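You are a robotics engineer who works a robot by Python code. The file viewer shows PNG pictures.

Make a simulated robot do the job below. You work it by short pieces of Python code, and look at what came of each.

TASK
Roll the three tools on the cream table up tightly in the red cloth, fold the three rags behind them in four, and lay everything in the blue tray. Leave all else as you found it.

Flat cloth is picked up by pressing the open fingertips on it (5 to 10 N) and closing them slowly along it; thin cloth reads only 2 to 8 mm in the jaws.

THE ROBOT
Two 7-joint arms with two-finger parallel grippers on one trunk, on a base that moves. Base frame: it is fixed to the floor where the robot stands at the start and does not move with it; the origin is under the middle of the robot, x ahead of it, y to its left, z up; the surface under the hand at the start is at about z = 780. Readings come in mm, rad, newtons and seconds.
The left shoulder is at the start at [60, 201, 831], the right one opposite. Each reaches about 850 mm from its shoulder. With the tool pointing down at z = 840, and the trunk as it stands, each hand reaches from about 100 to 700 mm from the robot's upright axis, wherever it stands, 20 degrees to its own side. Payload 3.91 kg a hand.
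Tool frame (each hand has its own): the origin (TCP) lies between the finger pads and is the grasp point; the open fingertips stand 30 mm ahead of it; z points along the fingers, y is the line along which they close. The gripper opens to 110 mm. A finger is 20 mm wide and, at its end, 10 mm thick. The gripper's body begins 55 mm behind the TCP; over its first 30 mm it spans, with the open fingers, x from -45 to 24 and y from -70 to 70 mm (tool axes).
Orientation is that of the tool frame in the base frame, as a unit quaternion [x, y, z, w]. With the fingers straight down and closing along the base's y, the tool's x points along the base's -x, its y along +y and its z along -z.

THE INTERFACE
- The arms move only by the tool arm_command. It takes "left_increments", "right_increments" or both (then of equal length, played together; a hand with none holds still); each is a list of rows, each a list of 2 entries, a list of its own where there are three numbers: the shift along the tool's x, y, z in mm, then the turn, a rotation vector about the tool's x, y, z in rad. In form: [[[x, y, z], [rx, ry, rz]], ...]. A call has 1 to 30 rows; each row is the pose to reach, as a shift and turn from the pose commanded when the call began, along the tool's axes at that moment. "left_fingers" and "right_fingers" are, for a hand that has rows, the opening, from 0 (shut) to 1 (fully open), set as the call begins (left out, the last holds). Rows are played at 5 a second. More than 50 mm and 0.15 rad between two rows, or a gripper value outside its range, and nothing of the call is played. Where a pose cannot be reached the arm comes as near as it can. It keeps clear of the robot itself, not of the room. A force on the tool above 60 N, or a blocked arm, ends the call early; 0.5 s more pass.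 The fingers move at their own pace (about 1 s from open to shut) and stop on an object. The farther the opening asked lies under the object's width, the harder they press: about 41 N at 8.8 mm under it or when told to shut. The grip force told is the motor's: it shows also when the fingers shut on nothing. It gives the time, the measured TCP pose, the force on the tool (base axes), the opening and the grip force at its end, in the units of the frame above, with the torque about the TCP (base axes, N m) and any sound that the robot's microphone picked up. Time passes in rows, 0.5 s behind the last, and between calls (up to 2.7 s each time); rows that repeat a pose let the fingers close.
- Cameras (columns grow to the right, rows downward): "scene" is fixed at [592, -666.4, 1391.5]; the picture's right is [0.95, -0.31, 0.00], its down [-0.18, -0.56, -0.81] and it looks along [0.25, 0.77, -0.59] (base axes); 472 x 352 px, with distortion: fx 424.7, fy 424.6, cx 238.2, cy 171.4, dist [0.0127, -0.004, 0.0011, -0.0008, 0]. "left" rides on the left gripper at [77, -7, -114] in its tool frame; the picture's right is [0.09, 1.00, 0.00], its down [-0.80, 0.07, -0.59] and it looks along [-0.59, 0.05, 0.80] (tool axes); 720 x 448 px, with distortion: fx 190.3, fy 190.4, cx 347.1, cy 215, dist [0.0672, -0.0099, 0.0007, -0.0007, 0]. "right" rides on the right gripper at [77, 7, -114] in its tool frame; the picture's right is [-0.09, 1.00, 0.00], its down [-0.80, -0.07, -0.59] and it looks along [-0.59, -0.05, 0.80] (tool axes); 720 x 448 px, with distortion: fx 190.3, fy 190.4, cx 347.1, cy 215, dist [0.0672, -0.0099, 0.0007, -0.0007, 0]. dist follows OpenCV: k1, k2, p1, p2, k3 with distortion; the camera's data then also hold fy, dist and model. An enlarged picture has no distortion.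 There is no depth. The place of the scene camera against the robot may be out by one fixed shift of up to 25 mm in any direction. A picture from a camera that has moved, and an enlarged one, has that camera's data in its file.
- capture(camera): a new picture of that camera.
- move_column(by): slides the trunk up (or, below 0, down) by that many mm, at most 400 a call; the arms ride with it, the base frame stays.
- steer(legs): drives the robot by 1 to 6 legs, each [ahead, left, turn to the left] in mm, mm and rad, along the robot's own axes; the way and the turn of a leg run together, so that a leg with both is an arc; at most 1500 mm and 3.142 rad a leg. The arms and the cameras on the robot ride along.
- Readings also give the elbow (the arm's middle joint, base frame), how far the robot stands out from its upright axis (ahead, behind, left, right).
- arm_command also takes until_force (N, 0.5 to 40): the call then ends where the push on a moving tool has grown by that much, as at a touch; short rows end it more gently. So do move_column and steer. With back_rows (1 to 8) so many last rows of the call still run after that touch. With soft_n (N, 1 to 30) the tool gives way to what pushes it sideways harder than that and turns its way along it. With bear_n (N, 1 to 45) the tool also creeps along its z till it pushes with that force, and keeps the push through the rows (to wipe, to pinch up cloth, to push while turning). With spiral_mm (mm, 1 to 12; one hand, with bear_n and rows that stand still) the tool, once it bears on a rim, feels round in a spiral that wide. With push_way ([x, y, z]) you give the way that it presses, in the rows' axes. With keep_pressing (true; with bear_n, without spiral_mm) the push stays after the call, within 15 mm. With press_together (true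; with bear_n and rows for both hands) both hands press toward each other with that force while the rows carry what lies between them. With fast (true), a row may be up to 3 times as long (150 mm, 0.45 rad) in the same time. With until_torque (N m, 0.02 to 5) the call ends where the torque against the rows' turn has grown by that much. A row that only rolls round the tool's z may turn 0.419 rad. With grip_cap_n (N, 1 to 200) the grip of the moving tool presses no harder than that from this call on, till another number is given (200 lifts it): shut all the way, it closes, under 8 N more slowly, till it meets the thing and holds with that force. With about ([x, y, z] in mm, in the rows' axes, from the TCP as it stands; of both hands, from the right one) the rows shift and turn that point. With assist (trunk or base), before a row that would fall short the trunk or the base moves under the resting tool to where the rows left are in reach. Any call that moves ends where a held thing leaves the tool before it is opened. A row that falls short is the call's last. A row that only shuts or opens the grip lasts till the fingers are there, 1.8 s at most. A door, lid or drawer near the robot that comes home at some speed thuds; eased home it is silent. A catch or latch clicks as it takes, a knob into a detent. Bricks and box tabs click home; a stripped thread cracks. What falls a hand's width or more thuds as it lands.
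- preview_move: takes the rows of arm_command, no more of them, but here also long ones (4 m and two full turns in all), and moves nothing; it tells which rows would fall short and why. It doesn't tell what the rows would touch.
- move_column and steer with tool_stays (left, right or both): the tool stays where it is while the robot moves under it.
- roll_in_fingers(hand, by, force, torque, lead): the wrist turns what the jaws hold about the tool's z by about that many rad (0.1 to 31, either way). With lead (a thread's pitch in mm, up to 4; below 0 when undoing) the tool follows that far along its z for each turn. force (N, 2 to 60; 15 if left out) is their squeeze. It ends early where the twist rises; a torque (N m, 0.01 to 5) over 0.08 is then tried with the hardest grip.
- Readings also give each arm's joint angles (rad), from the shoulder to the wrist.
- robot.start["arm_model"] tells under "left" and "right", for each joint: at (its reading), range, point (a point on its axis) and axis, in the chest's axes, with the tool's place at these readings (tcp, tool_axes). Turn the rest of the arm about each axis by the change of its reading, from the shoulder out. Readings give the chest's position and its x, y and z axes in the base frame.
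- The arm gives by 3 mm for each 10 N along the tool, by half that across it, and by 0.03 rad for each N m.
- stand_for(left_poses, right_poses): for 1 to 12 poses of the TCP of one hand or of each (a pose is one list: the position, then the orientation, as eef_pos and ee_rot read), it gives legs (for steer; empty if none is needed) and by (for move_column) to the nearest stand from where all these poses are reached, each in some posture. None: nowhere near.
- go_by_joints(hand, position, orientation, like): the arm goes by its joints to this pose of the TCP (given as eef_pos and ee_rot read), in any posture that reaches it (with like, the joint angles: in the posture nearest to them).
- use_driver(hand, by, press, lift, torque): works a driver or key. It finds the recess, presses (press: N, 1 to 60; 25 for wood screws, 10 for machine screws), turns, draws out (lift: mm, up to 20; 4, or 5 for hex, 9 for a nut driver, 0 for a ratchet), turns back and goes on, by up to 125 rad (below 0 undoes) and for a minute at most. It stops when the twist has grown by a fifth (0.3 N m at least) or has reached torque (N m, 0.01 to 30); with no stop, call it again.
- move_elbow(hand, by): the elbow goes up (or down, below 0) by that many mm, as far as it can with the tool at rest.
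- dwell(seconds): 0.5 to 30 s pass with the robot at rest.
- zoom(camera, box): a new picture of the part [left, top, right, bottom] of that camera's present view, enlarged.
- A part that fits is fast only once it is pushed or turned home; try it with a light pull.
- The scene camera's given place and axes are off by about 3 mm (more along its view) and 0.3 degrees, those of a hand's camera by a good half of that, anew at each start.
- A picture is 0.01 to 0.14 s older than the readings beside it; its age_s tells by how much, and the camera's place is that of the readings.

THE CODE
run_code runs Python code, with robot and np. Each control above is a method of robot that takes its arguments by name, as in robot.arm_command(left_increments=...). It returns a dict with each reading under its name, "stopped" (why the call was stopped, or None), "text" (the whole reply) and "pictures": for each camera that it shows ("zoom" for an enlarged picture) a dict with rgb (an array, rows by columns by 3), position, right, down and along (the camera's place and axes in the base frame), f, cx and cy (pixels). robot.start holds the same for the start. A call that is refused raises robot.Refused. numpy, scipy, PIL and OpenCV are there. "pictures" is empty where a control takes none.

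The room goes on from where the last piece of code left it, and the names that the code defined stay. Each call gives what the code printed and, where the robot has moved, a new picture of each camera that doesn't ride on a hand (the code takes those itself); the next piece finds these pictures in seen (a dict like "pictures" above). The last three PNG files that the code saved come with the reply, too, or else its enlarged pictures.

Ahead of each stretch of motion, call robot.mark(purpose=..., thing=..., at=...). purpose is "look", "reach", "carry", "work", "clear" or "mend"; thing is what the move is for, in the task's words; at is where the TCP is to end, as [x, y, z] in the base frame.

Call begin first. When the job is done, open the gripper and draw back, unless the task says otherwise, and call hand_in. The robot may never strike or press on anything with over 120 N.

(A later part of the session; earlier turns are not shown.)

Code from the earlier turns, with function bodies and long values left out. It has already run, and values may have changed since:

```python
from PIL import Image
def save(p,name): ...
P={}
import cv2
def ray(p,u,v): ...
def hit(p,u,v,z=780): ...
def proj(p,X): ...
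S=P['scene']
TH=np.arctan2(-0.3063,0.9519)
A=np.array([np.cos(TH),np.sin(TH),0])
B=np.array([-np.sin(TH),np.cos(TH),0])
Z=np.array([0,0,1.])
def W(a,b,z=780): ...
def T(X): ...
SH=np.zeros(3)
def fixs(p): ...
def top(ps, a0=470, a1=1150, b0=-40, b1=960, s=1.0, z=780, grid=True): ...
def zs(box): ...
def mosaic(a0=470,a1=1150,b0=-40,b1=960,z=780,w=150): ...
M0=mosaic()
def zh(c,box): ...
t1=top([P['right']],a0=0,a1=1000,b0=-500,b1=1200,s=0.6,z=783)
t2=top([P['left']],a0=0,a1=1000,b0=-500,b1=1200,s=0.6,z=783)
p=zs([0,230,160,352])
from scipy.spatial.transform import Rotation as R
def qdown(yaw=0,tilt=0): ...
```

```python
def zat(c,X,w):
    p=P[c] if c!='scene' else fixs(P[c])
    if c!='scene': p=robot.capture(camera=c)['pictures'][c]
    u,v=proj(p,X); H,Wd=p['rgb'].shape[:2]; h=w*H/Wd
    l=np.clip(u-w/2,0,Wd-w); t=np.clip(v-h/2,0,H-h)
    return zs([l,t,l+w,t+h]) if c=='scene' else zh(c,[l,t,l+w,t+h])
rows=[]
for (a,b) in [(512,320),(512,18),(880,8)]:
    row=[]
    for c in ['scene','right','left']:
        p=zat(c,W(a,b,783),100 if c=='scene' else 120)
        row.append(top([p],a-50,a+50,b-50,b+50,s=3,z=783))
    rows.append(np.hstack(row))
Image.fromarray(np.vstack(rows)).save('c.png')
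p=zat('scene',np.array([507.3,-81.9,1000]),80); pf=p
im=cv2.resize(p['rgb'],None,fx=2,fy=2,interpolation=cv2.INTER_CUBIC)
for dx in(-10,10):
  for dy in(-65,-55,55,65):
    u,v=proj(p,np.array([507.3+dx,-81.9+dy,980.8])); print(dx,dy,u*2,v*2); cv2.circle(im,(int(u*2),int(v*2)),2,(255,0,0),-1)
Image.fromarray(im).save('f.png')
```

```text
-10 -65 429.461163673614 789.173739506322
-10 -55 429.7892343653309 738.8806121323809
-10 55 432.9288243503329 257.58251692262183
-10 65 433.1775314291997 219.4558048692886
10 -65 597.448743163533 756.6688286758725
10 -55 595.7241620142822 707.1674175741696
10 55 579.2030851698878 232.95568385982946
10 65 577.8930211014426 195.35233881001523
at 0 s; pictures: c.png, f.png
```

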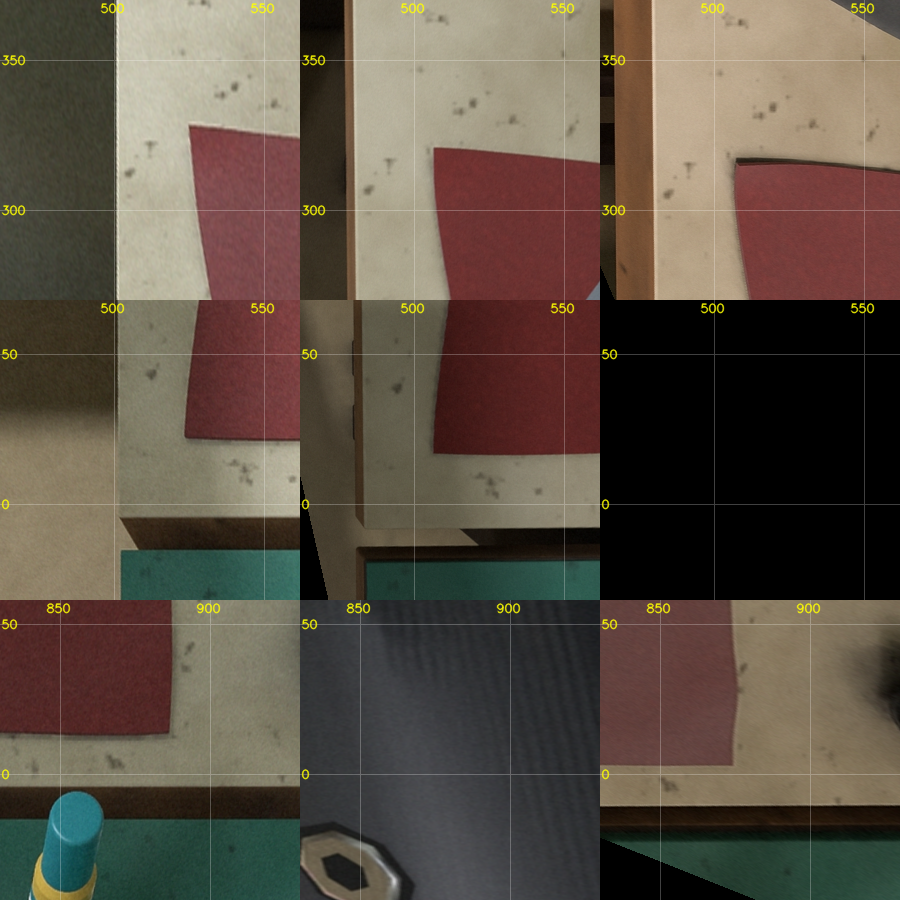

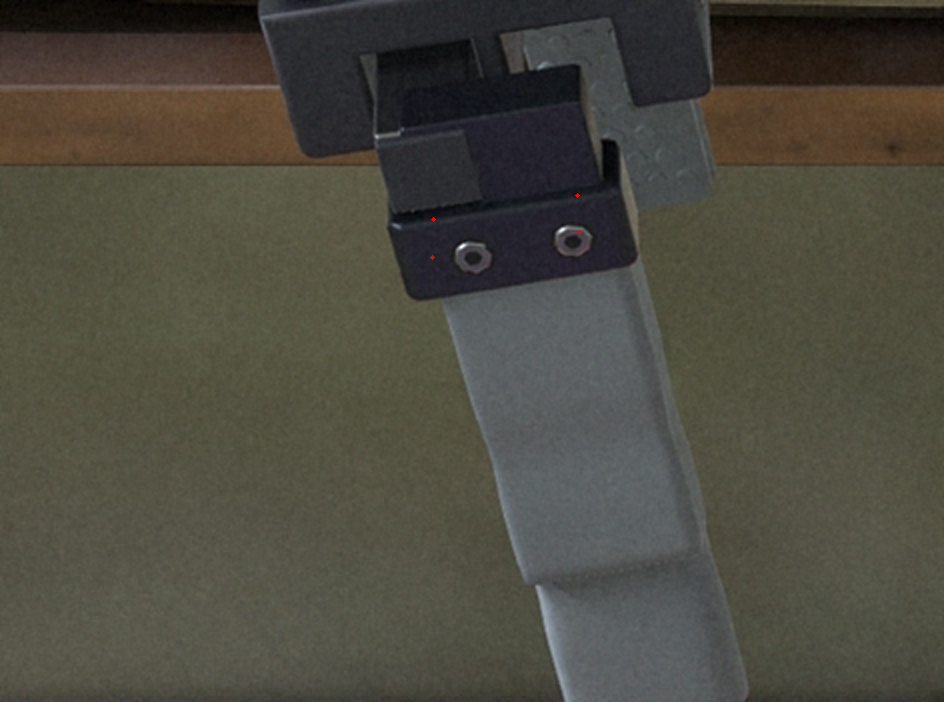

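```python
SH=-18*A-5*B-1*Z
ZT=782
from scipy.optimize import least_squares
AM=robot.start['arm_model']
def fk(h,q):
    m=AM[h]; Rr=np.eye(3); t=np.zeros(3); pts=[]
    for i in range(7):
        p=np.array(m['point'][i]); ax=np.array(m['axis'][i]); ax=ax/np.linalg.norm(ax)
        pts.append(Rr@p+t)
        Ri=cv2.Rodrigues(ax*(q[i]-m['at'][i]))[0]
        t=t+Rr@(p-Ri@p); Rr=Rr@Ri
    return Rr@np.array(m['tcp'])+t, Rr@np.array(m['tool_axes']).T, np.array(pts)
def ik(h,pos,Rm,stand,q0=None,w=3.):
    # stand=(a,b,yaw rel table,chest z)
    Rc=R.from_rotvec([0,0,TH+stand[2]]).as_matrix(); c=W(stand[0],stand[1],stand[3])
    pl=Rc.T@(pos-c); Rl=Rc.T@Rm
    rg=np.array(AM[h]['range']); q0=np.array(AM[h]['at'] if q0 is None else q0)
    q0=np.clip(q0,rg[:,0]+.06,rg[:,1]-.06)
    def f(q):
        p,Rr,_=fk(h,q)
        return np.r_[p-pl,200*cv2.Rodrigues(Rr@Rl.T)[0].ravel(),w*0.3*(q-q0)]
    s=least_squares(f,q0,bounds=(rg[:,0]+.05,rg[:,1]-.05),max_nfev=60)
    e=f(s.x)[:6]; return s.x,np.linalg.norm(e),T(fk(h,s.x)[2]@Rc.T+c)
def ori(yaw=0,lean=(0,0)):
    # yaw: about vertical, 0 = closing along b with camera toward the robot; lean=(la,lb): fingers point toward +a,+b by these rad
    rv=-lean[0]*B+lean[1]*A
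    return R.from_rotvec(rv)*R.from_rotvec([0,0,TH+yaw])*R.from_quat([0,1,0,0])
print(T(ori(0,(.3,0)).as_matrix().T).round(2), T(ori(np.pi/2,(0,.3)).as_matrix().T).round(2))
H=np.pi/2
tests=[('left',975,660,-H,(0,0)),('left',975,660,-H,(.3,0)),('left',975,660,-H,(.5,0)),('left',600,510,-H,(0,0)),('left',650,230,H,(0,0)),('left',650,230,-H,(0,0)),
('left',520,250,0,(0,0)),('right',520,70,0,(0,0)),('left',700,230,-H,(.55,0)),('left',700,230,-H,(-.95,0)),('right',700,90,H,(.55,0)),('right',700,90,H,(-.95,0)),
('left',650,230,-H,(.95,0)),('right',650,90,H,(.95,0)),('right',1000,210,0,(.3,0)),('right',920,50,0,(0,0)),('left',1060,460,0,(.5,0)),('left',700,760,0,(0,0)),('right',780,620,0,(0,0)),('right',760,620,0,(0.2,0.3))]
for st in [(200,200,0,1100),(270,220,0,1100),(270,220,0,1000),(270,200,0.3,1100)]:
    print(st)
    for h,a,b,y,l in tests:
        q,e,pts=ik(h,W(a,b,815),ori(y,l).as_matrix(),st)
        print('  ',h,a,b,round(y,2),l,'err',round(e),q.round(2),'elb',pts[3].round())
```

```text
510 -1.57 (0, 0) err 0 [ 0.46  0.77  0.12  1.94 -0.97  0.5  -1.07] elb [ 468.  582. 1293.]
   left 650 230 1.57 (0, 0) err 0 [-0.78  1.22 -0.62  1.68  0.53  0.56  1.58] elb [ 485.  231. 1285.]
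   left 650 230 -1.57 (0, 0) err 0 [-0.2   1.1   0.17  1.68 -0.86  0.67 -0.52] elb [ 554.  397. 1265.]
   left 520 250 0 (0, 0) err 0 [-0.75  1.05 -0.37  2.14  0.12  0.17  0.41] elb [ 472.  271. 1328.]
   right 520 70 0 (0, 0) err 0 [-0.52  0.95 -0.4   2.24 -0.21  0.08  0.48] elb [ 498.   58. 1331.]
   left 700 230 -1.57 (0.55, 0) err 0 [ 0.    1.2   0.42  1.85 -2.11  0.86  0.44] elb [ 573.  443. 1216.]
   left 700 230 -1.57 (-0.95, 0) err 14 [-0.18  1.7  -0.07  0.42 -0.    1.96 -1.23] elb [ 588.  329. 1082.]
   right 700 90 1.57 (0.55, 0) err 0 [ 0.11  1.07  0.29  1.95 -2.25  0.71  0.5 ] elb [ 552.  -87. 1243.]
   right 700 90 1.57 (-0.95, 0) err 7 [-0.1   1.63 -0.19  0.51 -0.    1.96 -1.38] elb [ 594.   35. 1094.]
   left 650 230 -1.57 (0.95, 0) err 0 [-0.08  1.37  0.32  2.09 -2.64  1.4   0.99] elb [ 588.  399. 1174.]
   right 650 90 1.57 (0.95, 0) err 0 [-0.18  1.24 -0.04  2.2  -2.81  1.26  1.31] elb [ 573.   13. 1223.]
   right 1000 210 0 (0.3, 0) err 52 [-0.24  1.77 -0.31  0.08 -0.13  0.93  0.33] elb [ 579.   97. 1064.]
   right 920 50 0 (0, 0) err 13 [-0.04  1.67 -0.16  0.08 -0.19  1.36  0.09] elb [ 594.   22. 1072.]
   left 1060 460 0 (0.5, 0) err 51 [ 0.13  1.67 -0.11  0.08 -0.2   0.71 -0.09] elb [ 592.  432. 1054.]
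   left 700 760 0 (0, 0) err 0 [ 0.66  1.03 -0.06  0.97 -0.27  0.94 -0.55] elb [ 486.  628. 1205.]
   right 780 620 0 (0, 0) err 120 [-0.83  1.93 -0.41  0.08  0.18  1.    0.86] elb [ 473.  257. 1070.]
   right 760 620 0 (0.2, 0.3) err 64 [-0.82  1.96 -0.24  0.08  0.04  0.81  0.87] elb [ 471.  258. 1060.]
(270, 220, 0, 1100)
   left 975 660 -1.57 (0, 0) err 32 [ 0.37  1.53 -0.06  0.08 -0.27  1.29 -1.91] elb [ 643.  541. 1073.]
   left 975 660 -1.57 (0.3, 0) err 0 [ 0.44  1.4   0.14  0.36 -0.37  0.98 -1.92] elb [ 630.  572. 1106.]
   left 975 660 -1.57 (0.5, 0) err 0 [ 0.56  1.27  0.33  0.73 -0.58  0.61 -1.82] elb [ 602.  615. 1137.]
   left 600 510 -1.57 (0, 0) err 0 [ 0.38  0.71 -0.01  2.2  -1.25  0.33 -0.74] elb [ 532.  585. 1315.]
   left 650 230 1.57 (0, 0) err 0 [-0.93  1.2  -0.6   1.89  0.69  0.44  1.53] elb [ 516.  225. 1302.]
   left 650 230 -1.57 (0, 0) err 0 [-0.33  1.07  0.14  1.88 -0.96  0.55 -0.26] elb [ 609.  387. 1286.]
   left 520 250 0 (0, 0) err 0 [-0.91  1.08 -0.3   2.29  0.31  0.03  0.42] elb [ 510.  254. 1332.]
   right 520 70 0 (0, 0) err 0 [-0.54  0.98 -0.43  2.47 -0.12 -0.17  0.39] elb [ 568.   90. 1328.]
   left 700 230 -1.57 (0.55, 0) err 0 [-0.04  1.24  0.48  2.03 -2.18  1.04  0.64] elb [ 647.  445. 1209.]
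   left 700 230 -1.57 (-0.95, 0) err 0 [-0.11  1.57  0.26  0.83 -0.25  1.76 -1.04] elb [ 664.  384. 1114.]
   right 700 90 1.57 (0.55, 0) err 0 [ 0.21  1.05  0.34  2.2  -2.44  0.87  0.67] elb [ 614.  -98. 1238.]
   right 700 90 1.57 (-0.95, 0) err 0 [ 0.08  1.42  0.2   1.02 -0.35  1.72 -1.19] elb [ 661.  -24. 1140.]
   left 650 230 -1.57 (0.95, 0) err 0 [-0.25  1.46  0.32  2.2  -2.53  1.58  1.16] elb [ 653.  354. 1165.]
   right 650 90 1.57 (0.95, 0) err 0 [-0.36  1.37 -0.21  2.4  -2.81  1.47  1.62] elb [ 638.  104. 1205.]
   right 1000 210 0 (0.3, 0) err 0 [-0.26  1.71 -0.17  0.2  -0.28  1.05  0.36] elb [ 652.  114. 1086.]
   right 920 50 0 (0, 0) err 0 [-0.05  1.33 -0.13  0.81 -0.26  1.03  0.16] elb [ 656.    8. 1181.]
   left 1060 460 0 (0.5, 0) err 0 [ 0.11  1.57 -0.07  0.29 -0.28  0.76 -0.03] elb [ 664.  455. 1089.]
   left 700 760 0 (0, 0) err 0 [ 0.7   0.86 -0.08  1.34 -0.29  0.73 -0.55] elb [ 523.  651. 1253.]
   right 780 620 0 (0, 0) err 76 [-0.88  1.93 -0.27  0.08  0.05  1.14  0.92] elb [ 530.  288. 1072.]
   right 760 620 0 (0.2, 0.3) err 19 [-0.89  1.96 -0.11  0.08 -0.1   0.96  0.95] elb [ 526.  289. 1064.]
(270, 220, 0, 1000)
   left 975 660 -1.57 (0, 0) err 28 [ 0.32  1.39 -0.06  0.08 -0.27  1.45 -1.91] elb [ 643.  541. 1023.]
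   left 975 660 -1.57 (0.3, 0) err 0 [ 0.4   1.21  0.15  0.46 -0.39  1.09 -1.88] elb [ 620.  576. 1071.]
   left 975 660 -1.57 (0.5, 0) err 0 [ 0.51  1.08  0.32  0.8  -0.54  0.73 -1.8 ] elb [ 587.  613. 1102.]
   left 600 510 -1.57 (0, 0) err 0 [ 0.38  0.37  0.12  2.23 -0.75  0.58 -1.2 ] elb [ 441.  572. 1281.]
   left 650 230 1.57 (0, 0) err 0 [-1.06  0.95 -0.71  1.92  0.44  0.66  1.74] elb [ 462.  262. 1267.]
   left 650 230 -1.57 (0, 0) err 0 [-0.31  0.82  0.28  1.92 -0.76  0.77 -0.41] elb [ 563.  430. 1243.]
   left 520 250 0 (0, 0) err 0 [-1.04  0.69 -0.36  2.33 -0.08  0.39  0.8 ] elb [ 438.  335. 1309.]
   right 520 70 0 (0, 0) err 0 [-0.7   0.48 -0.46  2.52 -0.44  0.31  0.69] elb [ 446.    8. 1317.]
   left 700 230 -1.57 (0.55, 0) err 0 [-0.2   0.9   0.46  2.09 -1.82  0.89  0.49] elb [ 587.  444. 1217.]
   left 700 230 -1.57 (-0.95, 0) err 0 [-0.14  1.35  0.31  0.97 -0.19  1.84 -0.96] elb [ 655.  402. 1086.]
   right 700 90 1.57 (0.55, 0) err 0 [ 0.03  0.67  0.31  2.27 -2.05  0.66  0.48] elb [ 538.  -79. 1247.]
   right 700 90 1.57 (-0.95, 0) err 0 [ 0.05  1.2   0.25  1.14 -0.3   1.83 -1.13] elb [ 643.  -38. 1110.]
   left 650 230 -1.57 (0.95, 0) err 0 [-0.29  1.13  0.49  2.34 -2.29  1.5   1.04] elb [ 621.  387. 1166.]
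   right 650 90 1.57 (0.95, 0) err 0 [-0.07  0.93  0.2   2.58 -2.68  1.38  1.16] elb [ 598.  -33. 1197.]
   right 1000 210 0 (0.3, 0) err 0 [-0.32  1.5  -0.16  0.34 -0.28  1.13  0.37] elb [ 648.  109. 1060.]
   right 920 50 0 (0, 0) err 0 [-0.12  1.16 -0.14  0.85 -0.24  1.18  0.16] elb [ 636.    5. 1140.]
   left 1060 460 0 (0.5, 0) err 0 [ 0.05  1.35 -0.07  0.44 -0.29  0.84  0.  ] elb [ 658.  461. 1065.]
   left 700 760 0 (0, 0) err 0 [ 0.62  0.65 -0.12  1.37 -0.24  0.91 -0.58] elb [ 495.  625. 1212.]
   right 780 620 0 (0, 0) err 73 [-0.91  1.79 -0.25  0.08  0.03  1.29  0.93] elb [ 530.  288. 1020.]
   right 760 620 0 (0.2, 0.3) err 14 [-0.92  1.81 -0.09  0.08 -0.11  1.12  0.95] elb [ 527.  291. 1015.]
(270, 200, 0.3, 1100)
   left 975 660 -1.57 (0, 0) err 76 [ 0.08  1.64 -0.11  0.08 -0.24  1.14 -1.9 ] elb [ 583.  524. 1072.]
   left 975 660 -1.57 (0.3, 0) err 38 [ 0.11  1.65 -0.01  0.08 -0.23  0.98 -1.96] elb [ 578.  534. 1065.]
   left 975 660 -1.57 (0.5, 0) err 15 [ 0.14  1.66  0.07  0.08 -0.21  0.86 -2.04] elb [ 574.  541. 1057.]
   left 600 510 -1.57 (0, 0) err 0 [ 0.21  0.87  0.17  1.98 -1.1   0.54 -0.95] elb [ 470.  604. 1287.]
   left 650 230 1.57 (0, 0) err 0 [-1.05  1.29 -0.52  1.69  0.52  0.55  1.6 ] elb [ 488.  235. 1287.]
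   left 650 230 -1.57 (0, 0) err 0 [-0.46  1.21  0.25  1.69 -0.91  0.68 -0.46] elb [ 563.  407. 1262.]
   left 520 250 0 (0, 0) err 0 [-1.02  1.12 -0.27  2.15  0.14  0.16  0.43] elb [ 475.  271. 1328.]
   right 520 70 0 (0, 0) err 9 [-0.36  1.   -0.5   2.6  -0.19 -0.35  0.54] elb [ 630.  132. 1307.]
   left 700 230 -1.57 (0.55, 0) err 0 [-0.26  1.33  0.49  1.86 -2.12  0.92  0.44] elb [ 584.  454. 1207.]
   left 700 230 -1.57 (-0.95, 0) err 11 [-0.48  1.8  -0.02  0.43 -0.    1.96 -1.22] elb [ 595.  333. 1082.]
   right 700 90 1.57 (0.55, 0) err 0 [ 0.44  0.96  0.28  2.38 -2.58  0.98  0.9 ] elb [ 676.  -71. 1244.]
   right 700 90 1.57 (-0.95, 0) err 0 [ 0.37  1.2   0.17  1.32 -0.31  1.53 -1.17] elb [ 710.  -31. 1176.]
   left 650 230 -1.57 (0.95, 0) err 0 [-0.35  1.5   0.38  2.09 -2.64  1.44  0.96] elb [ 598.  406. 1164.]
   right 650 90 1.57 (0.95, 0) err 0 [-0.04  1.43 -0.16  2.51 -2.77  1.75  1.67] elb [ 705.  120. 1151.]
   right 1000 210 0 (0.3, 0) err 0 [-0.07  1.33 -0.26  0.86 -0.29  0.7   0.49] elb [ 699.  115. 1186.]
   right 920 50 0 (0, 0) err 0 [ 0.18  1.08 -0.2   1.17 -0.22  0.82  0.17] elb [ 696.   10. 1233.]
   left 1060 460 0 (0.5, 0) err 44 [-0.16  1.77 -0.1   0.08 -0.21  0.73 -0.08] elb [ 600.  437. 1055.]
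   left 700 760 0 (0, 0) err 0 [ 0.39  1.08 -0.04  1.04 -0.37  0.91 -0.49] elb [ 483.  644. 1211.]
   right 780 620 0 (0, 0) err 49 [-0.63  1.87 -0.22  0.08 -0.06  1.23  0.99] elb [ 572.  305. 1073.]
   right 760 620 0 (0.2, 0.3) err 0 [-0.67  1.76 -0.14  0.38 -0.16  0.87  1.05] elb [ 571.  306. 1112.]
at 0 s; pictures: none, as the robot has not moved
```

```python
tests=[('left',972,645,-H,(.3,0)),('left',972,645,-H,(.5,0)),('left',520,245,0,(0,0)),('right',520,85,0,(0,0)),('left',660,230,-H,(.55,0)),('left',680,230,-H,(-.95,0)),('right',660,100,H,(.55,0)),('right',680,100,H,(-.95,0)),
('left',780,230,-H,(-.5,0)),('left',750,230,-H,(.95,0)),('right',750,100,H,(.95,0)),('right',980,210,0,(.3,0)),('right',920,50,0,(0,0)),('right',760,600,0,(0.2,0.3))]
for st in [(a,200,0,z) for a in(220,245,270) for z in (880,950,1020)]:
    o=[]
    for h,a,b,y,l in tests:
        q,e,pts=ik(h,W(a,b,812),ori(y,l).as_matrix(),st); o.append(f'{e:.0f}/{q[4]:.1f}/{q[5]:.1f}')
    print(st,' '.join(o))
M=mosaic(560,1020,320,760,w=90)
Image.fromarray(np.hstack([top(M,560,710,310,600,s=3,z=ZT+14),top(M,900,1030,440,730,s=3,z=ZT+14),top(M,640,710,310,600,s=3,z=ZT+4)])).save('t.png')
```

```text
(220, 200, 0, 880) 29/-0.2/1.3 3/-0.2/1.2 0/-0.4/0.9 0/-0.3/0.9 0/-1.3/0.8 22/-0.0/2.0 0/-1.2/0.6 21/-0.0/2.0 3/-0.0/2.0 0/-2.1/0.9 0/-2.2/0.7 27/-0.2/1.3 6/-0.2/1.7 43/-0.0/1.2
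(220, 200, 0, 950) 22/-0.2/1.2 0/-0.3/1.0 0/-0.4/0.7 0/-0.2/0.6 0/-1.6/0.8 5/-0.0/2.0 0/-1.7/0.5 2/-0.0/2.0 0/-0.3/1.8 0/-2.3/1.1 0/-2.4/0.9 20/-0.2/1.3 0/-0.2/1.6 37/-0.0/1.1
(220, 200, 0, 1020) 21/-0.2/1.1 0/-0.3/0.9 0/-0.1/0.4 0/-0.3/0.3 0/-1.9/0.9 0/-0.2/1.9 0/-2.1/0.7 0/-0.3/1.9 0/-0.3/1.7 0/-2.5/1.1 0/-2.6/1.0 19/-0.2/1.2 0/-0.2/1.4 37/-0.0/1.0
(245, 200, 0, 880) 13/-0.2/1.4 0/-0.4/1.0 0/-0.4/0.9 0/-0.4/0.9 0/-1.3/0.8 10/-0.0/2.0 0/-1.2/0.6 9/-0.0/2.0 0/-0.3/1.9 0/-2.1/1.0 0/-2.2/0.8 10/-0.2/1.4 0/-0.2/1.6 32/-0.1/1.2
(245, 200, 0, 950) 6/-0.2/1.3 0/-0.4/0.9 0/-0.4/0.6 0/-0.3/0.6 0/-1.6/0.8 0/-0.2/1.9 0/-1.7/0.6 0/-0.2/1.9 0/-0.3/1.7 0/-2.3/1.1 0/-2.4/0.9 3/-0.3/1.3 0/-0.2/1.4 26/-0.1/1.1
(245, 200, 0, 1020) 4/-0.2/1.2 0/-0.5/0.8 0/-0.0/0.3 0/-0.3/0.3 0/-2.0/1.0 0/-0.2/1.8 0/-2.1/0.8 0/-0.3/1.8 0/-0.4/1.6 0/-2.5/1.2 0/-2.6/1.0 2/-0.3/1.2 0/-0.2/1.2 25/-0.1/1.0
(270, 200, 0, 880) 0/-0.3/1.4 0/-0.4/0.9 0/-0.4/0.9 0/-0.4/0.9 0/-1.3/0.8 0/-0.1/1.9 0/-1.2/0.6 0/-0.2/2.0 0/-0.3/1.8 0/-2.0/1.0 0/-2.2/0.8 0/-0.3/1.3 0/-0.2/1.4 21/-0.1/1.3
(270, 200, 0, 950) 0/-0.4/1.2 0/-0.5/0.8 0/-0.4/0.6 0/-0.3/0.6 0/-1.7/0.9 0/-0.2/1.8 0/-1.8/0.6 0/-0.2/1.8 0/-0.3/1.7 0/-2.3/1.2 0/-2.5/1.0 0/-0.3/1.1 0/-0.2/1.3 15/-0.1/1.2
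(270, 200, 0, 1020) 0/-0.4/1.0 0/-0.6/0.7 0/0.1/0.3 0/-0.2/0.2 0/-2.0/1.0 0/-0.2/1.7 0/-2.2/0.9 0/-0.3/1.7 0/-0.4/1.5 0/-2.5/1.3 0/-2.6/1.1 0/-0.3/1.0 0/-0.2/1.1 14/-0.1/1.1
at 0 s; pictures: t.png
```

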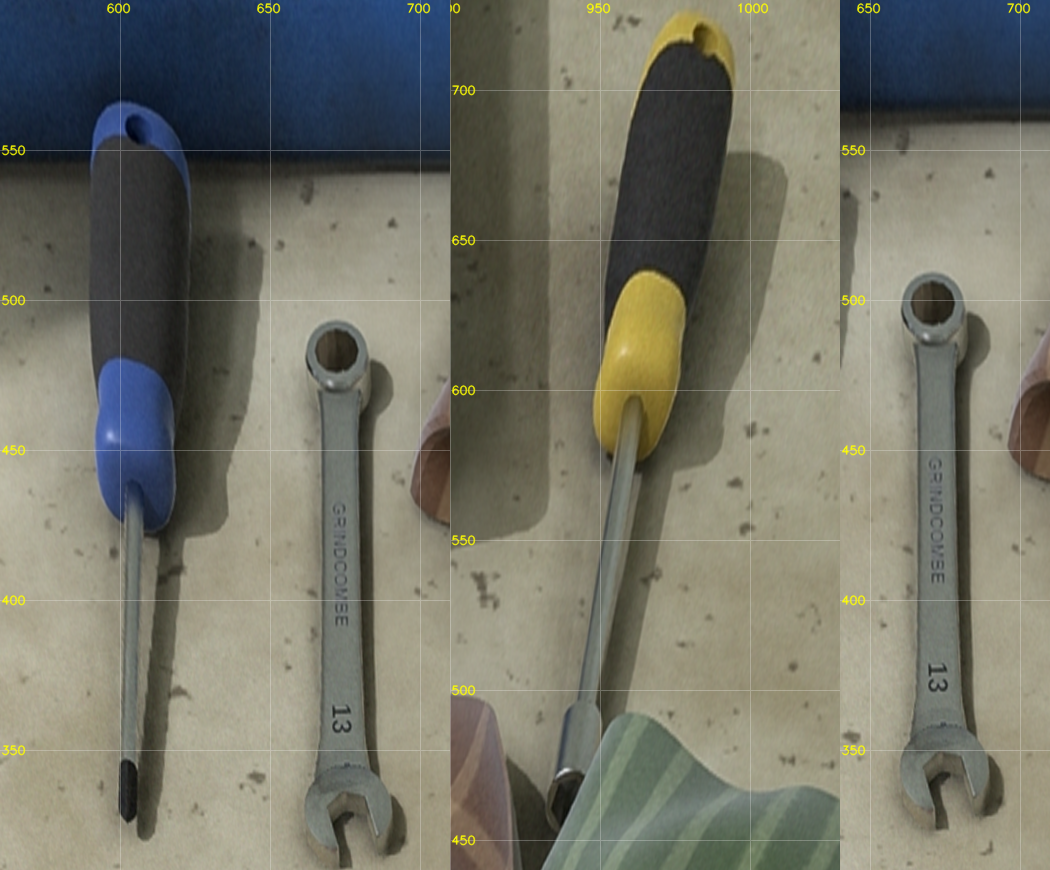

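```python
from scipy.spatial.transform import Slerp
ST=dict(robot.start)
def upd(r):
    for k,v in r.items():
        if k not in('pictures',): ST[k]=v
    return r
def pose(h): return np.array(ST[h+'_eef_pos'],float),R.from_quat(ST[h+'_ee_rot'])
def info(r=None):
    s=f"t={ST['t']} stop={ST['stopped']}"
    for h in('left','right'):
        p,o=pose(h); m=T(o.as_matrix().T)
        s+=f"\n {h}: {T(p).round(1)} z{m[2].round(2)} x{m[0].round(2)} F{T(ST[h+'_wrist_force']).round(1)} w={ST[h+'_grip_width']} g={ST[h+'_grasp_force']} q={np.round(ST[h+'_joint angles'],2)}"
    print(s)
def plan(goals,step=35,rstep=0.11,smooth=1,hold=0,start=None):
    # goals: {hand:[(pos,rot[,nrows]),...]} equal counts; returns {hand:[(pos,rot)]}
    hs=list(goals); cur={h:(start[h] if start and h in start else pose(h)) for h in hs}
    out={h:[cur[h]] for h in hs}
    for i in range(len(goals[hs[0]])):
        n=1
        for h in hs:
            g=goals[h][i]; p0,o0=out[h][-1]; o1=g[1] if g[1] is not None else o0
            n=max(n,int(np.ceil(np.linalg.norm(g[0]-p0)/step)),int(np.ceil((o1*o0.inv()).magnitude()/rstep)),g[2] if len(g)>2 else 1)
        for h in hs:
            g=goals[h][i]; p0,o0=out[h][-1]; o1=g[1] if g[1] is not None else o0; rv=(o1*o0.inv()).as_rotvec()
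            for k in range(1,n+1): out[h].append((p0+(g[0]-p0)*k/n,R.from_rotvec(rv*k/n)*o0))
    for h in hs:
        L=out[h]
        for _ in range(smooth):
            L=[L[0]]+L+[L[-1]]
            L2=[L[0]]
            for k in range(1,len(L)-1):
                p=0.25*L[k-1][0]+0.5*L[k][0]+0.25*L[k+1][0]; o=L[k][1]
                rv=0.25*((L[k-1][1]*o.inv()).as_rotvec()+(L[k+1][1]*o.inv()).as_rotvec())
                L2.append((p,R.from_rotvec(rv)*o))
            L=L2+[L[-1]]
        out[h]=L[1:]+[L[-1]]*hold
    return out
def rows_of(L,base):
    p0,o0=base
    return [[[float(x) for x in o0.inv().apply(p-p0)],[float(x) for x in (o0.inv()*o).as_rotvec()]] for p,o in L]
def preview(pl):
    n=len(next(iter(pl.values()))); k=int(np.ceil(n/30))
    idx=list(range(n-1,-1,-k))[::-1]
    r=robot.preview_move(**{h+'_increments':rows_of([L[i] for i in idx],pose(h)) for h,L in pl.items()}); print('preview:',r['text']); return r
def play(pl,fing=None,start=None,**kw):
    n=len(next(iter(pl.values()))); base={h:(start[h] if start and h in start else pose(h)) for h in pl}
    nch=int(np.ceil(n/30)); ed=np.linspace(0,n,nch+1).round().astype(int)
    for c in range(nch):
        a={}
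        for h,L in pl.items():
            a[h+'_increments']=rows_of(L[ed[c]:ed[c+1]],base[h]); base[h]=L[ed[c+1]-1]
            if fing and h in fing and c==0: a[h+'_fingers']=float(np.clip(fing[h]/110,0,1))
        r=upd(robot.arm_command(**a,**kw))
        if r['stopped']: print('STOPPED',r['stopped']); break
    extra=[l for l in r['text'].split('\n') if not any(l.startswith(x) for x in('t:','left_','right_','trunk','robot x','stands','chest'))]
    if extra: print(extra)
    return r
def go(goals,fing=None,step=35,rstep=0.11,smooth=1,hold=0,start=None,**kw):
    return play(plan(goals,step,rstep,smooth,hold,start),fing,start,**kw)
def mark(pu,th,at): robot.mark(purpose=pu,thing=th,at=[float(x) for x in at])
def cap(c):
    p=robot.capture(camera=c)['pictures'][c]
    return fixs(p) if c=='scene' else p
def big(p,name,k=2):
    im=Image.fromarray(p['rgb'] if isinstance(p,dict) else p); im.resize((int(im.width*k),int(im.height*k)),Image.LANCZOS).save(name)
mark('reach','the three tools',[500,393,1080])
r=upd(robot.move_column(by=120)); info(); print(ST['chest position'],ST['stands out'])
Dn=R.from_quat([0,1,0,0])
gl=(np.array([500,380,1010.]),R.from_rotvec([0,0,-H])*Dn); gr=(np.array([430,0,1000.]),R.from_rotvec([0,0,H])*Dn)
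pl=plan({'left':[gl],'right':[gr]},rstep=0.14); preview(pl)
```

```text
t=2.0 stop=None
 left: [ 355.9  527.4 1079.7] z[-0. -0. -1.] x[-0.95 -0.31  0.  ] F[-0.3 -0.2 -0.3] w=110.0 g=0.1 q=[ 0.09  0.43 -0.1   0.91 -0.3   1.73 -0.24]
 right: [ 508.2   77.5 1129.8] z[-0. -0. -1.] x[-0.95 -0.3   0.  ] F[-0.   0.1  0. ] w=110.0 g=0.1 q=[-0.56  0.63 -0.14  0.79 -0.24  1.87  0.39]
[2.1, 0.7, 950.6] [560.0, 290.0, 460.0, 300.0]
preview: every row is in reach
at 2 s; pictures: scene
```

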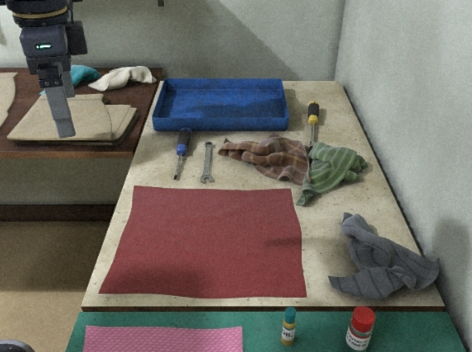

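```python
mark('reach','the three tools',gl[0])
r=play(pl); info(); print(ST['stands out'])
for c in('left','right'):
    P[c]=cap(c); big(P[c],c+'.png',1.6)
for z in (100,200,300,400): print(z,hit(fixs(P['scene']),[35,15],[350,339],z).round())
```

```text
["left joints allow a turn about the tool's z of: [1.396, -5.585]", "right joints allow a turn about the tool's z of: [4.887, -2.443]"]
t=6.0 stop=None
 left: [ 358.7  513.9 1011.9] z[ 0. -0. -1.] x[-0.3   0.95 -0.  ] F[0.2 0.1 0. ] w=110.0 g=0.0 q=[ 0.26  0.4   0.13  1.17 -0.4   1.52 -1.7 ]
 right: [ 409.   130.8 1001.8] z[-0. -0. -1.] x[ 0.31 -0.95 -0.  ] F[0.8 4.5 2.8] w=110.0 g=0.0 q=[-0.52  0.54  0.19  1.43 -0.37  1.43 -0.78]
[570.0, 290.0, 480.0, 300.0]
100 [[183. 284. 100.]
 [118. 347. 100.]]
200 [[213. 210. 200.]
 [153. 268. 200.]]
300 [[244. 137. 300.]
 [188. 190. 300.]]
400 [[274.  63. 400.]
 [224. 111. 400.]]
at 6 s; pictures: scene, left.png, right.png
```

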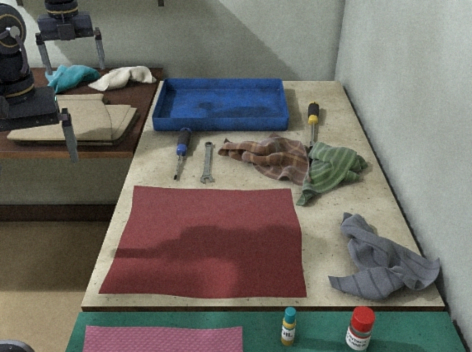

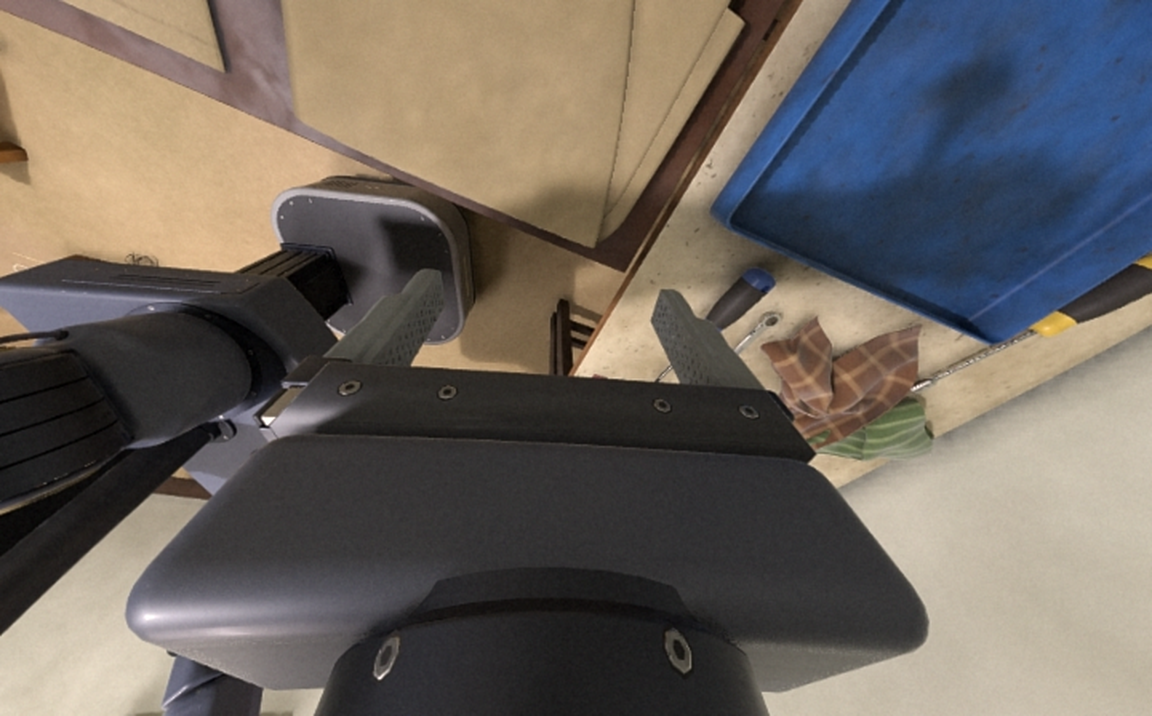

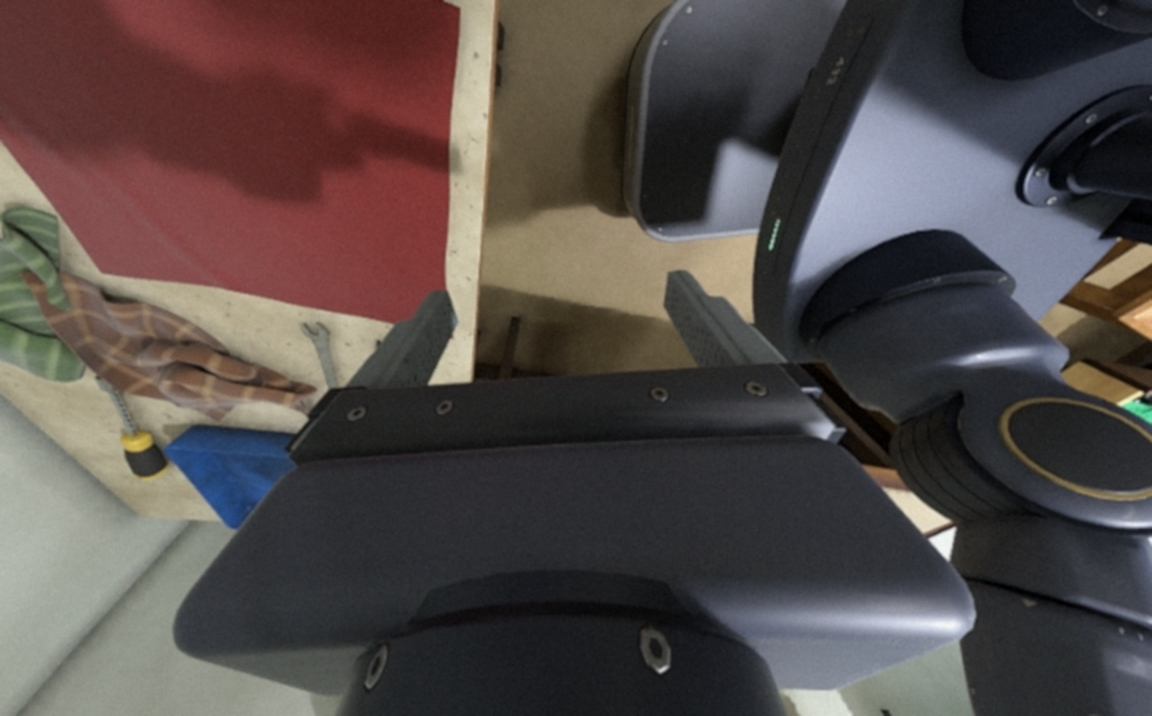

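```python
for z in(720,760,800):
    print(z,hit(P['right'],np.array([752,765,790,845,800,830,880])/1.6,np.array([300,200,120,0,350,110,10])/1.6,z).round()[:,:2].tolist())
    print('  L',hit(P['left'],np.array([290,345,70,0])/1.6,np.array([278,350,257,280])/1.6,z).round()[:,:2].tolist())
for z in(100,200,300):
    print(z,hit(P['right'],np.array([624,625,630,650,700])/1.6,np.array([200,120,60,235,240])/1.6,z).round()[:,:2].tolist())
    print('  L',hit(P['left'],np.array([473,470,440,400,330,275])/1.6,np.array([300,230,195,178,178,200])/1.6,z).round()[:,:2].tolist())
big(zh('right',[400,0,720,260]),'z.png',1.5)
```

```text
720 [[161.0, 159.0], [186.0, 26.0], [187.0, -48.0], [174.0, -125.0], [62.0, 258.0], [152.0, -51.0], [142.0, -116.0]]
  L [[144.0, 237.0], [175.0, 114.0], [-105.0, 240.0], [-215.0, 198.0]]
760 [[187.0, 135.0], [210.0, 15.0], [211.0, -51.0], [199.0, -121.0], [98.0, 224.0], [179.0, -54.0], [170.0, -112.0]]
  L [[178.0, 259.0], [207.0, 147.0], [-47.0, 261.0], [-146.0, 224.0]]
800 [[214.0, 111.0], [234.0, 5.0], [235.0, -54.0], [224.0, -116.0], [135.0, 190.0], [207.0, -57.0], [199.0, -108.0]]
  L [[212.0, 280.0], [238.0, 181.0], [12.0, 283.0], [-76.0, 249.0]]
100 [[232.0, 144.0], [241.0, -46.0], [236.0, -157.0], [142.0, 256.0], [-20.0, 288.0]]
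  L [[231.0, -125.0], [242.0, 132.0], [162.0, 226.0], [54.0, 259.0], [-142.0, 237.0], [-321.0, 158.0]]
200 [[251.0, 122.0], [259.0, -49.0], [255.0, -149.0], [170.0, 223.0], [23.0, 252.0]]
  L [[256.0, -68.0], [266.0, 164.0], [194.0, 249.0], [97.0, 278.0], [-81.0, 258.0], [-241.0, 187.0]]
300 [[270.0, 101.0], [277.0, -53.0], [273.0, -141.0], [197.0, 190.0], [67.0, 216.0]]
  L [[282.0, -12.0], [291.0, 195.0], [226.0, 271.0], [140.0, 298.0], [-19.0, 280.0], [-162.0, 216.0]]
at 6 s; pictures: z.png
```

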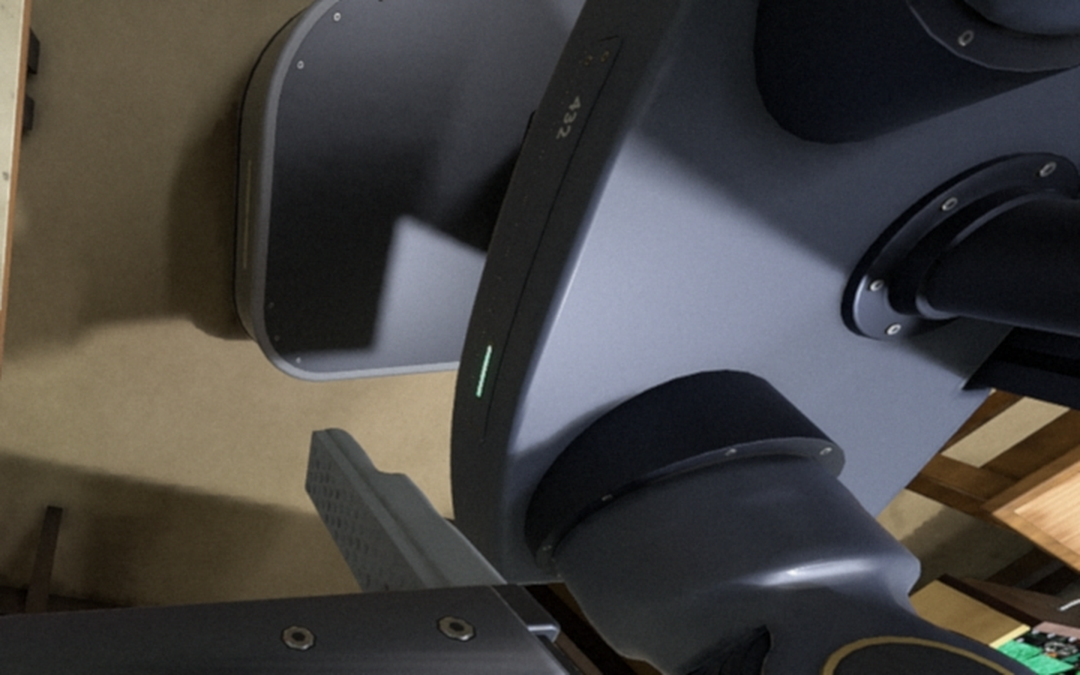

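```python
def leg_to(a,b,yaw=0):
    x,y,h=ST['robot x, y, heading']; d=W(a,b,0)[:2]-[x,y]
    d=np.array([[np.cos(h),np.sin(h)],[-np.sin(h),np.cos(h)]])@d; th=TH+yaw-h
    if abs(th)<1e-4: return [float(d[0]),float(d[1]),0.]
    V=np.array([[np.sin(th),-(1-np.cos(th))],[1-np.cos(th),np.sin(th)]])/th
    v=np.linalg.solve(V,d); return [float(v[0]),float(v[1]),float(th)]
lg=leg_to(272,198); print(lg)
mark('reach','the three tools',W(772,578,1010))
r=upd(robot.steer(legs=[lg])); info(); x,y,h=ST['robot x, y, heading']; print(T([x,y,0]),h-TH,ST['chest position']); print(r['text'][-400:])
for c in('left','right'):
    P[c]=cap(c); big(P[c],c+'.png',1.6)
```

```text
[299.9265237222015, 153.6898560512868, -0.31231450064335187]
t=8.5 stop=None
 left: [ 773.2  574.5 1011.5] z[ 0. -0. -1.] x[ 0.01  1.   -0.  ] F[ 0.2 -0.3 -0.2] w=110.0 g=0.0 q=[ 0.26  0.4   0.13  1.17 -0.4   1.52 -1.7 ]
 right: [ 702.   194.9 1002. ] z[-0. -0. -1.] x[-0. -1.  0.] F[2.4 4.1 2.6] w=110.0 g=0.1 q=[-0.52  0.54  0.19  1.43 -0.37  1.43 -0.78]
[271.54088604 198.20302018   0.        ] -0.0036854993566481364 [322.0, 104.0, 950.5]
: 110.0
right_grasp_force: 0.1
right_joint angles: [-0.517, 0.536, 0.192, 1.429, -0.368, 1.426, -0.782]
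right_elbow: [451.0, -171.0, 1253.0]
trunk travel left (down, up): [-395.0, 195.0]
robot x, y, heading: [319.2, 105.5, -0.315]
stands out: [570.0, 290.0, 480.0, 300.0]
chest position: [322.0, 104.0, 950.5]
chest axes: [[0.9509, -0.3095, -0.0021], [0.3095, 0.9509, -0.0009], [0.0023, 0.0002, 1.0]]
at 8 s; pictures: scene, left.png, right.png
```

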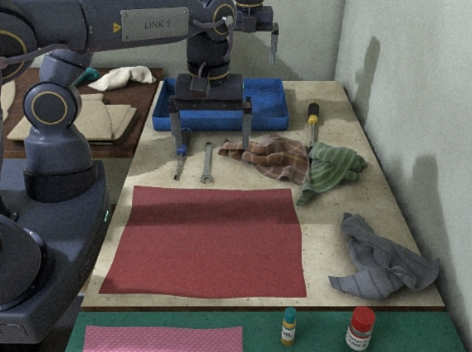

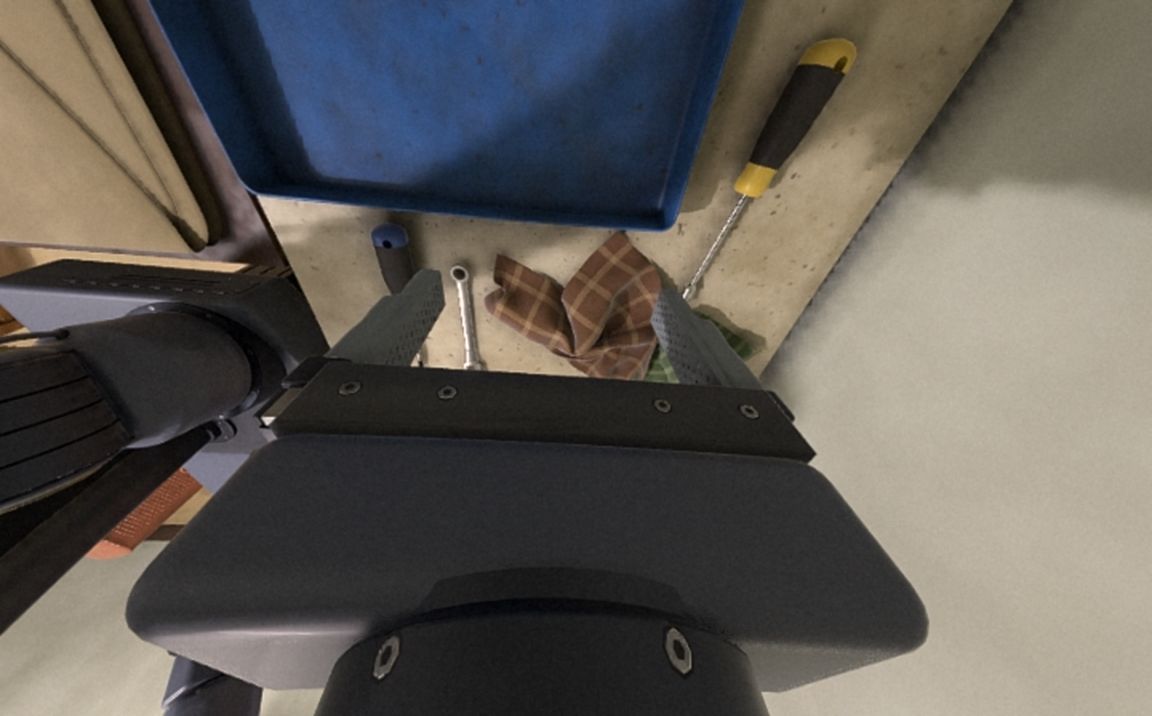

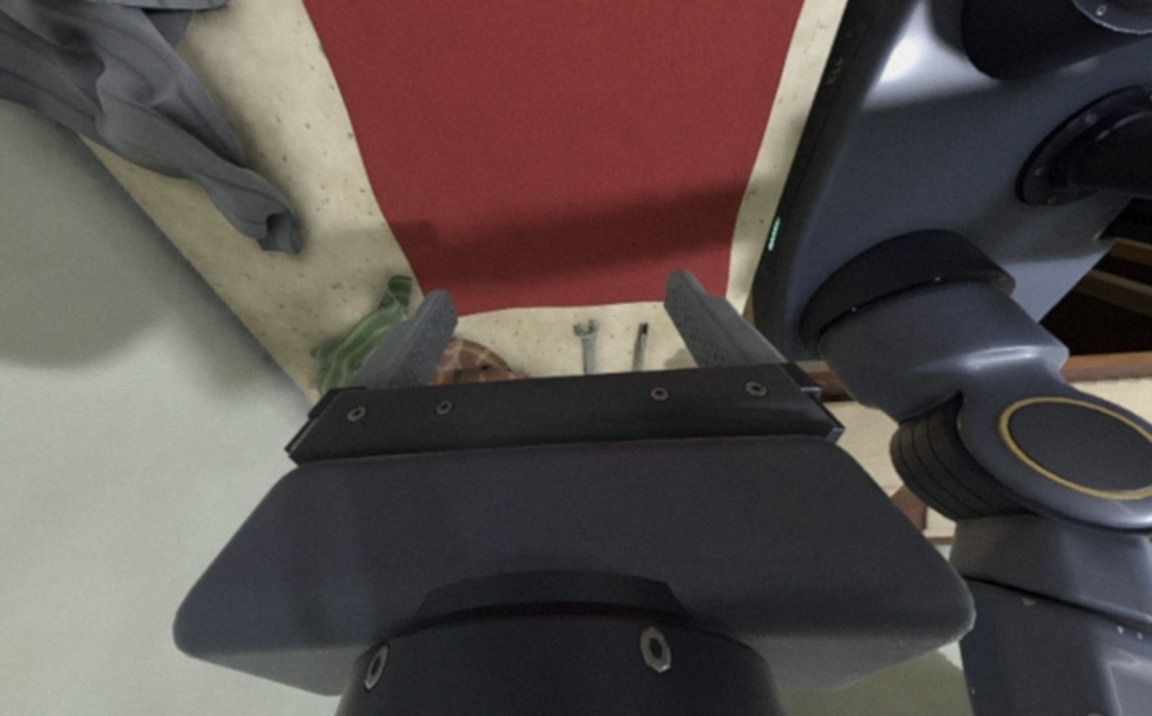

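```python
def hmos(c,a0,a1,b0,b1,z=ZT,w=200):
    p=cap(c); aa,bb=np.meshgrid(np.linspace(a0,a1,9),np.linspace(b0,b1,9))
    uv=proj(p,aa.ravel()[:,None]*A+bb.ravel()[:,None]*B+z*Z); uv=uv[uv[:,0]>-5000]
    l,t=np.clip(uv.min(0)-6,0,[719,447]); r_,b_=np.clip(uv.max(0)+6,1,[720,448]); h=w*448/720
    nx=max(1,int(np.ceil((r_-l-30)/(w-30)))); ny=max(1,int(np.ceil((b_-t-30)/(h-30))))
    ps=[]
    for x in (np.linspace(l,r_-w,nx) if nx>1 else [np.clip((l+r_-w)/2,0,720-w)]):
        for y in (np.linspace(t,b_-h,ny) if ny>1 else [np.clip((t+b_-h)/2,0,448-h)]):
            ps.append(zh(c,[x,y,x+w,y+h]))
    return ps
def view(c,a0,a1,b0,b1,z=ZT,s=2,w=None):
    ps=mosaic(a0,a1,b0,b1,z,w or 120) if c=='scene' else hmos(c,a0,a1,b0,b1,z,w or 200)
    return top(ps,a0,a1,b0,b1,s=s,z=z)
def sv(im,name): Image.fromarray(im).save(name)
ML=hmos('left',560,1100,300,760)
sv(top(ML,560,1100,300,760,s=2.2,z=ZT+14),'l.png')
MR=hmos('right',480,1130,-20,420)
sv(top(MR,480,1130,-20,420,s=2,z=ZT+3),'r.png')
```

```text
at 8 s; pictures: l.png, r.png
```

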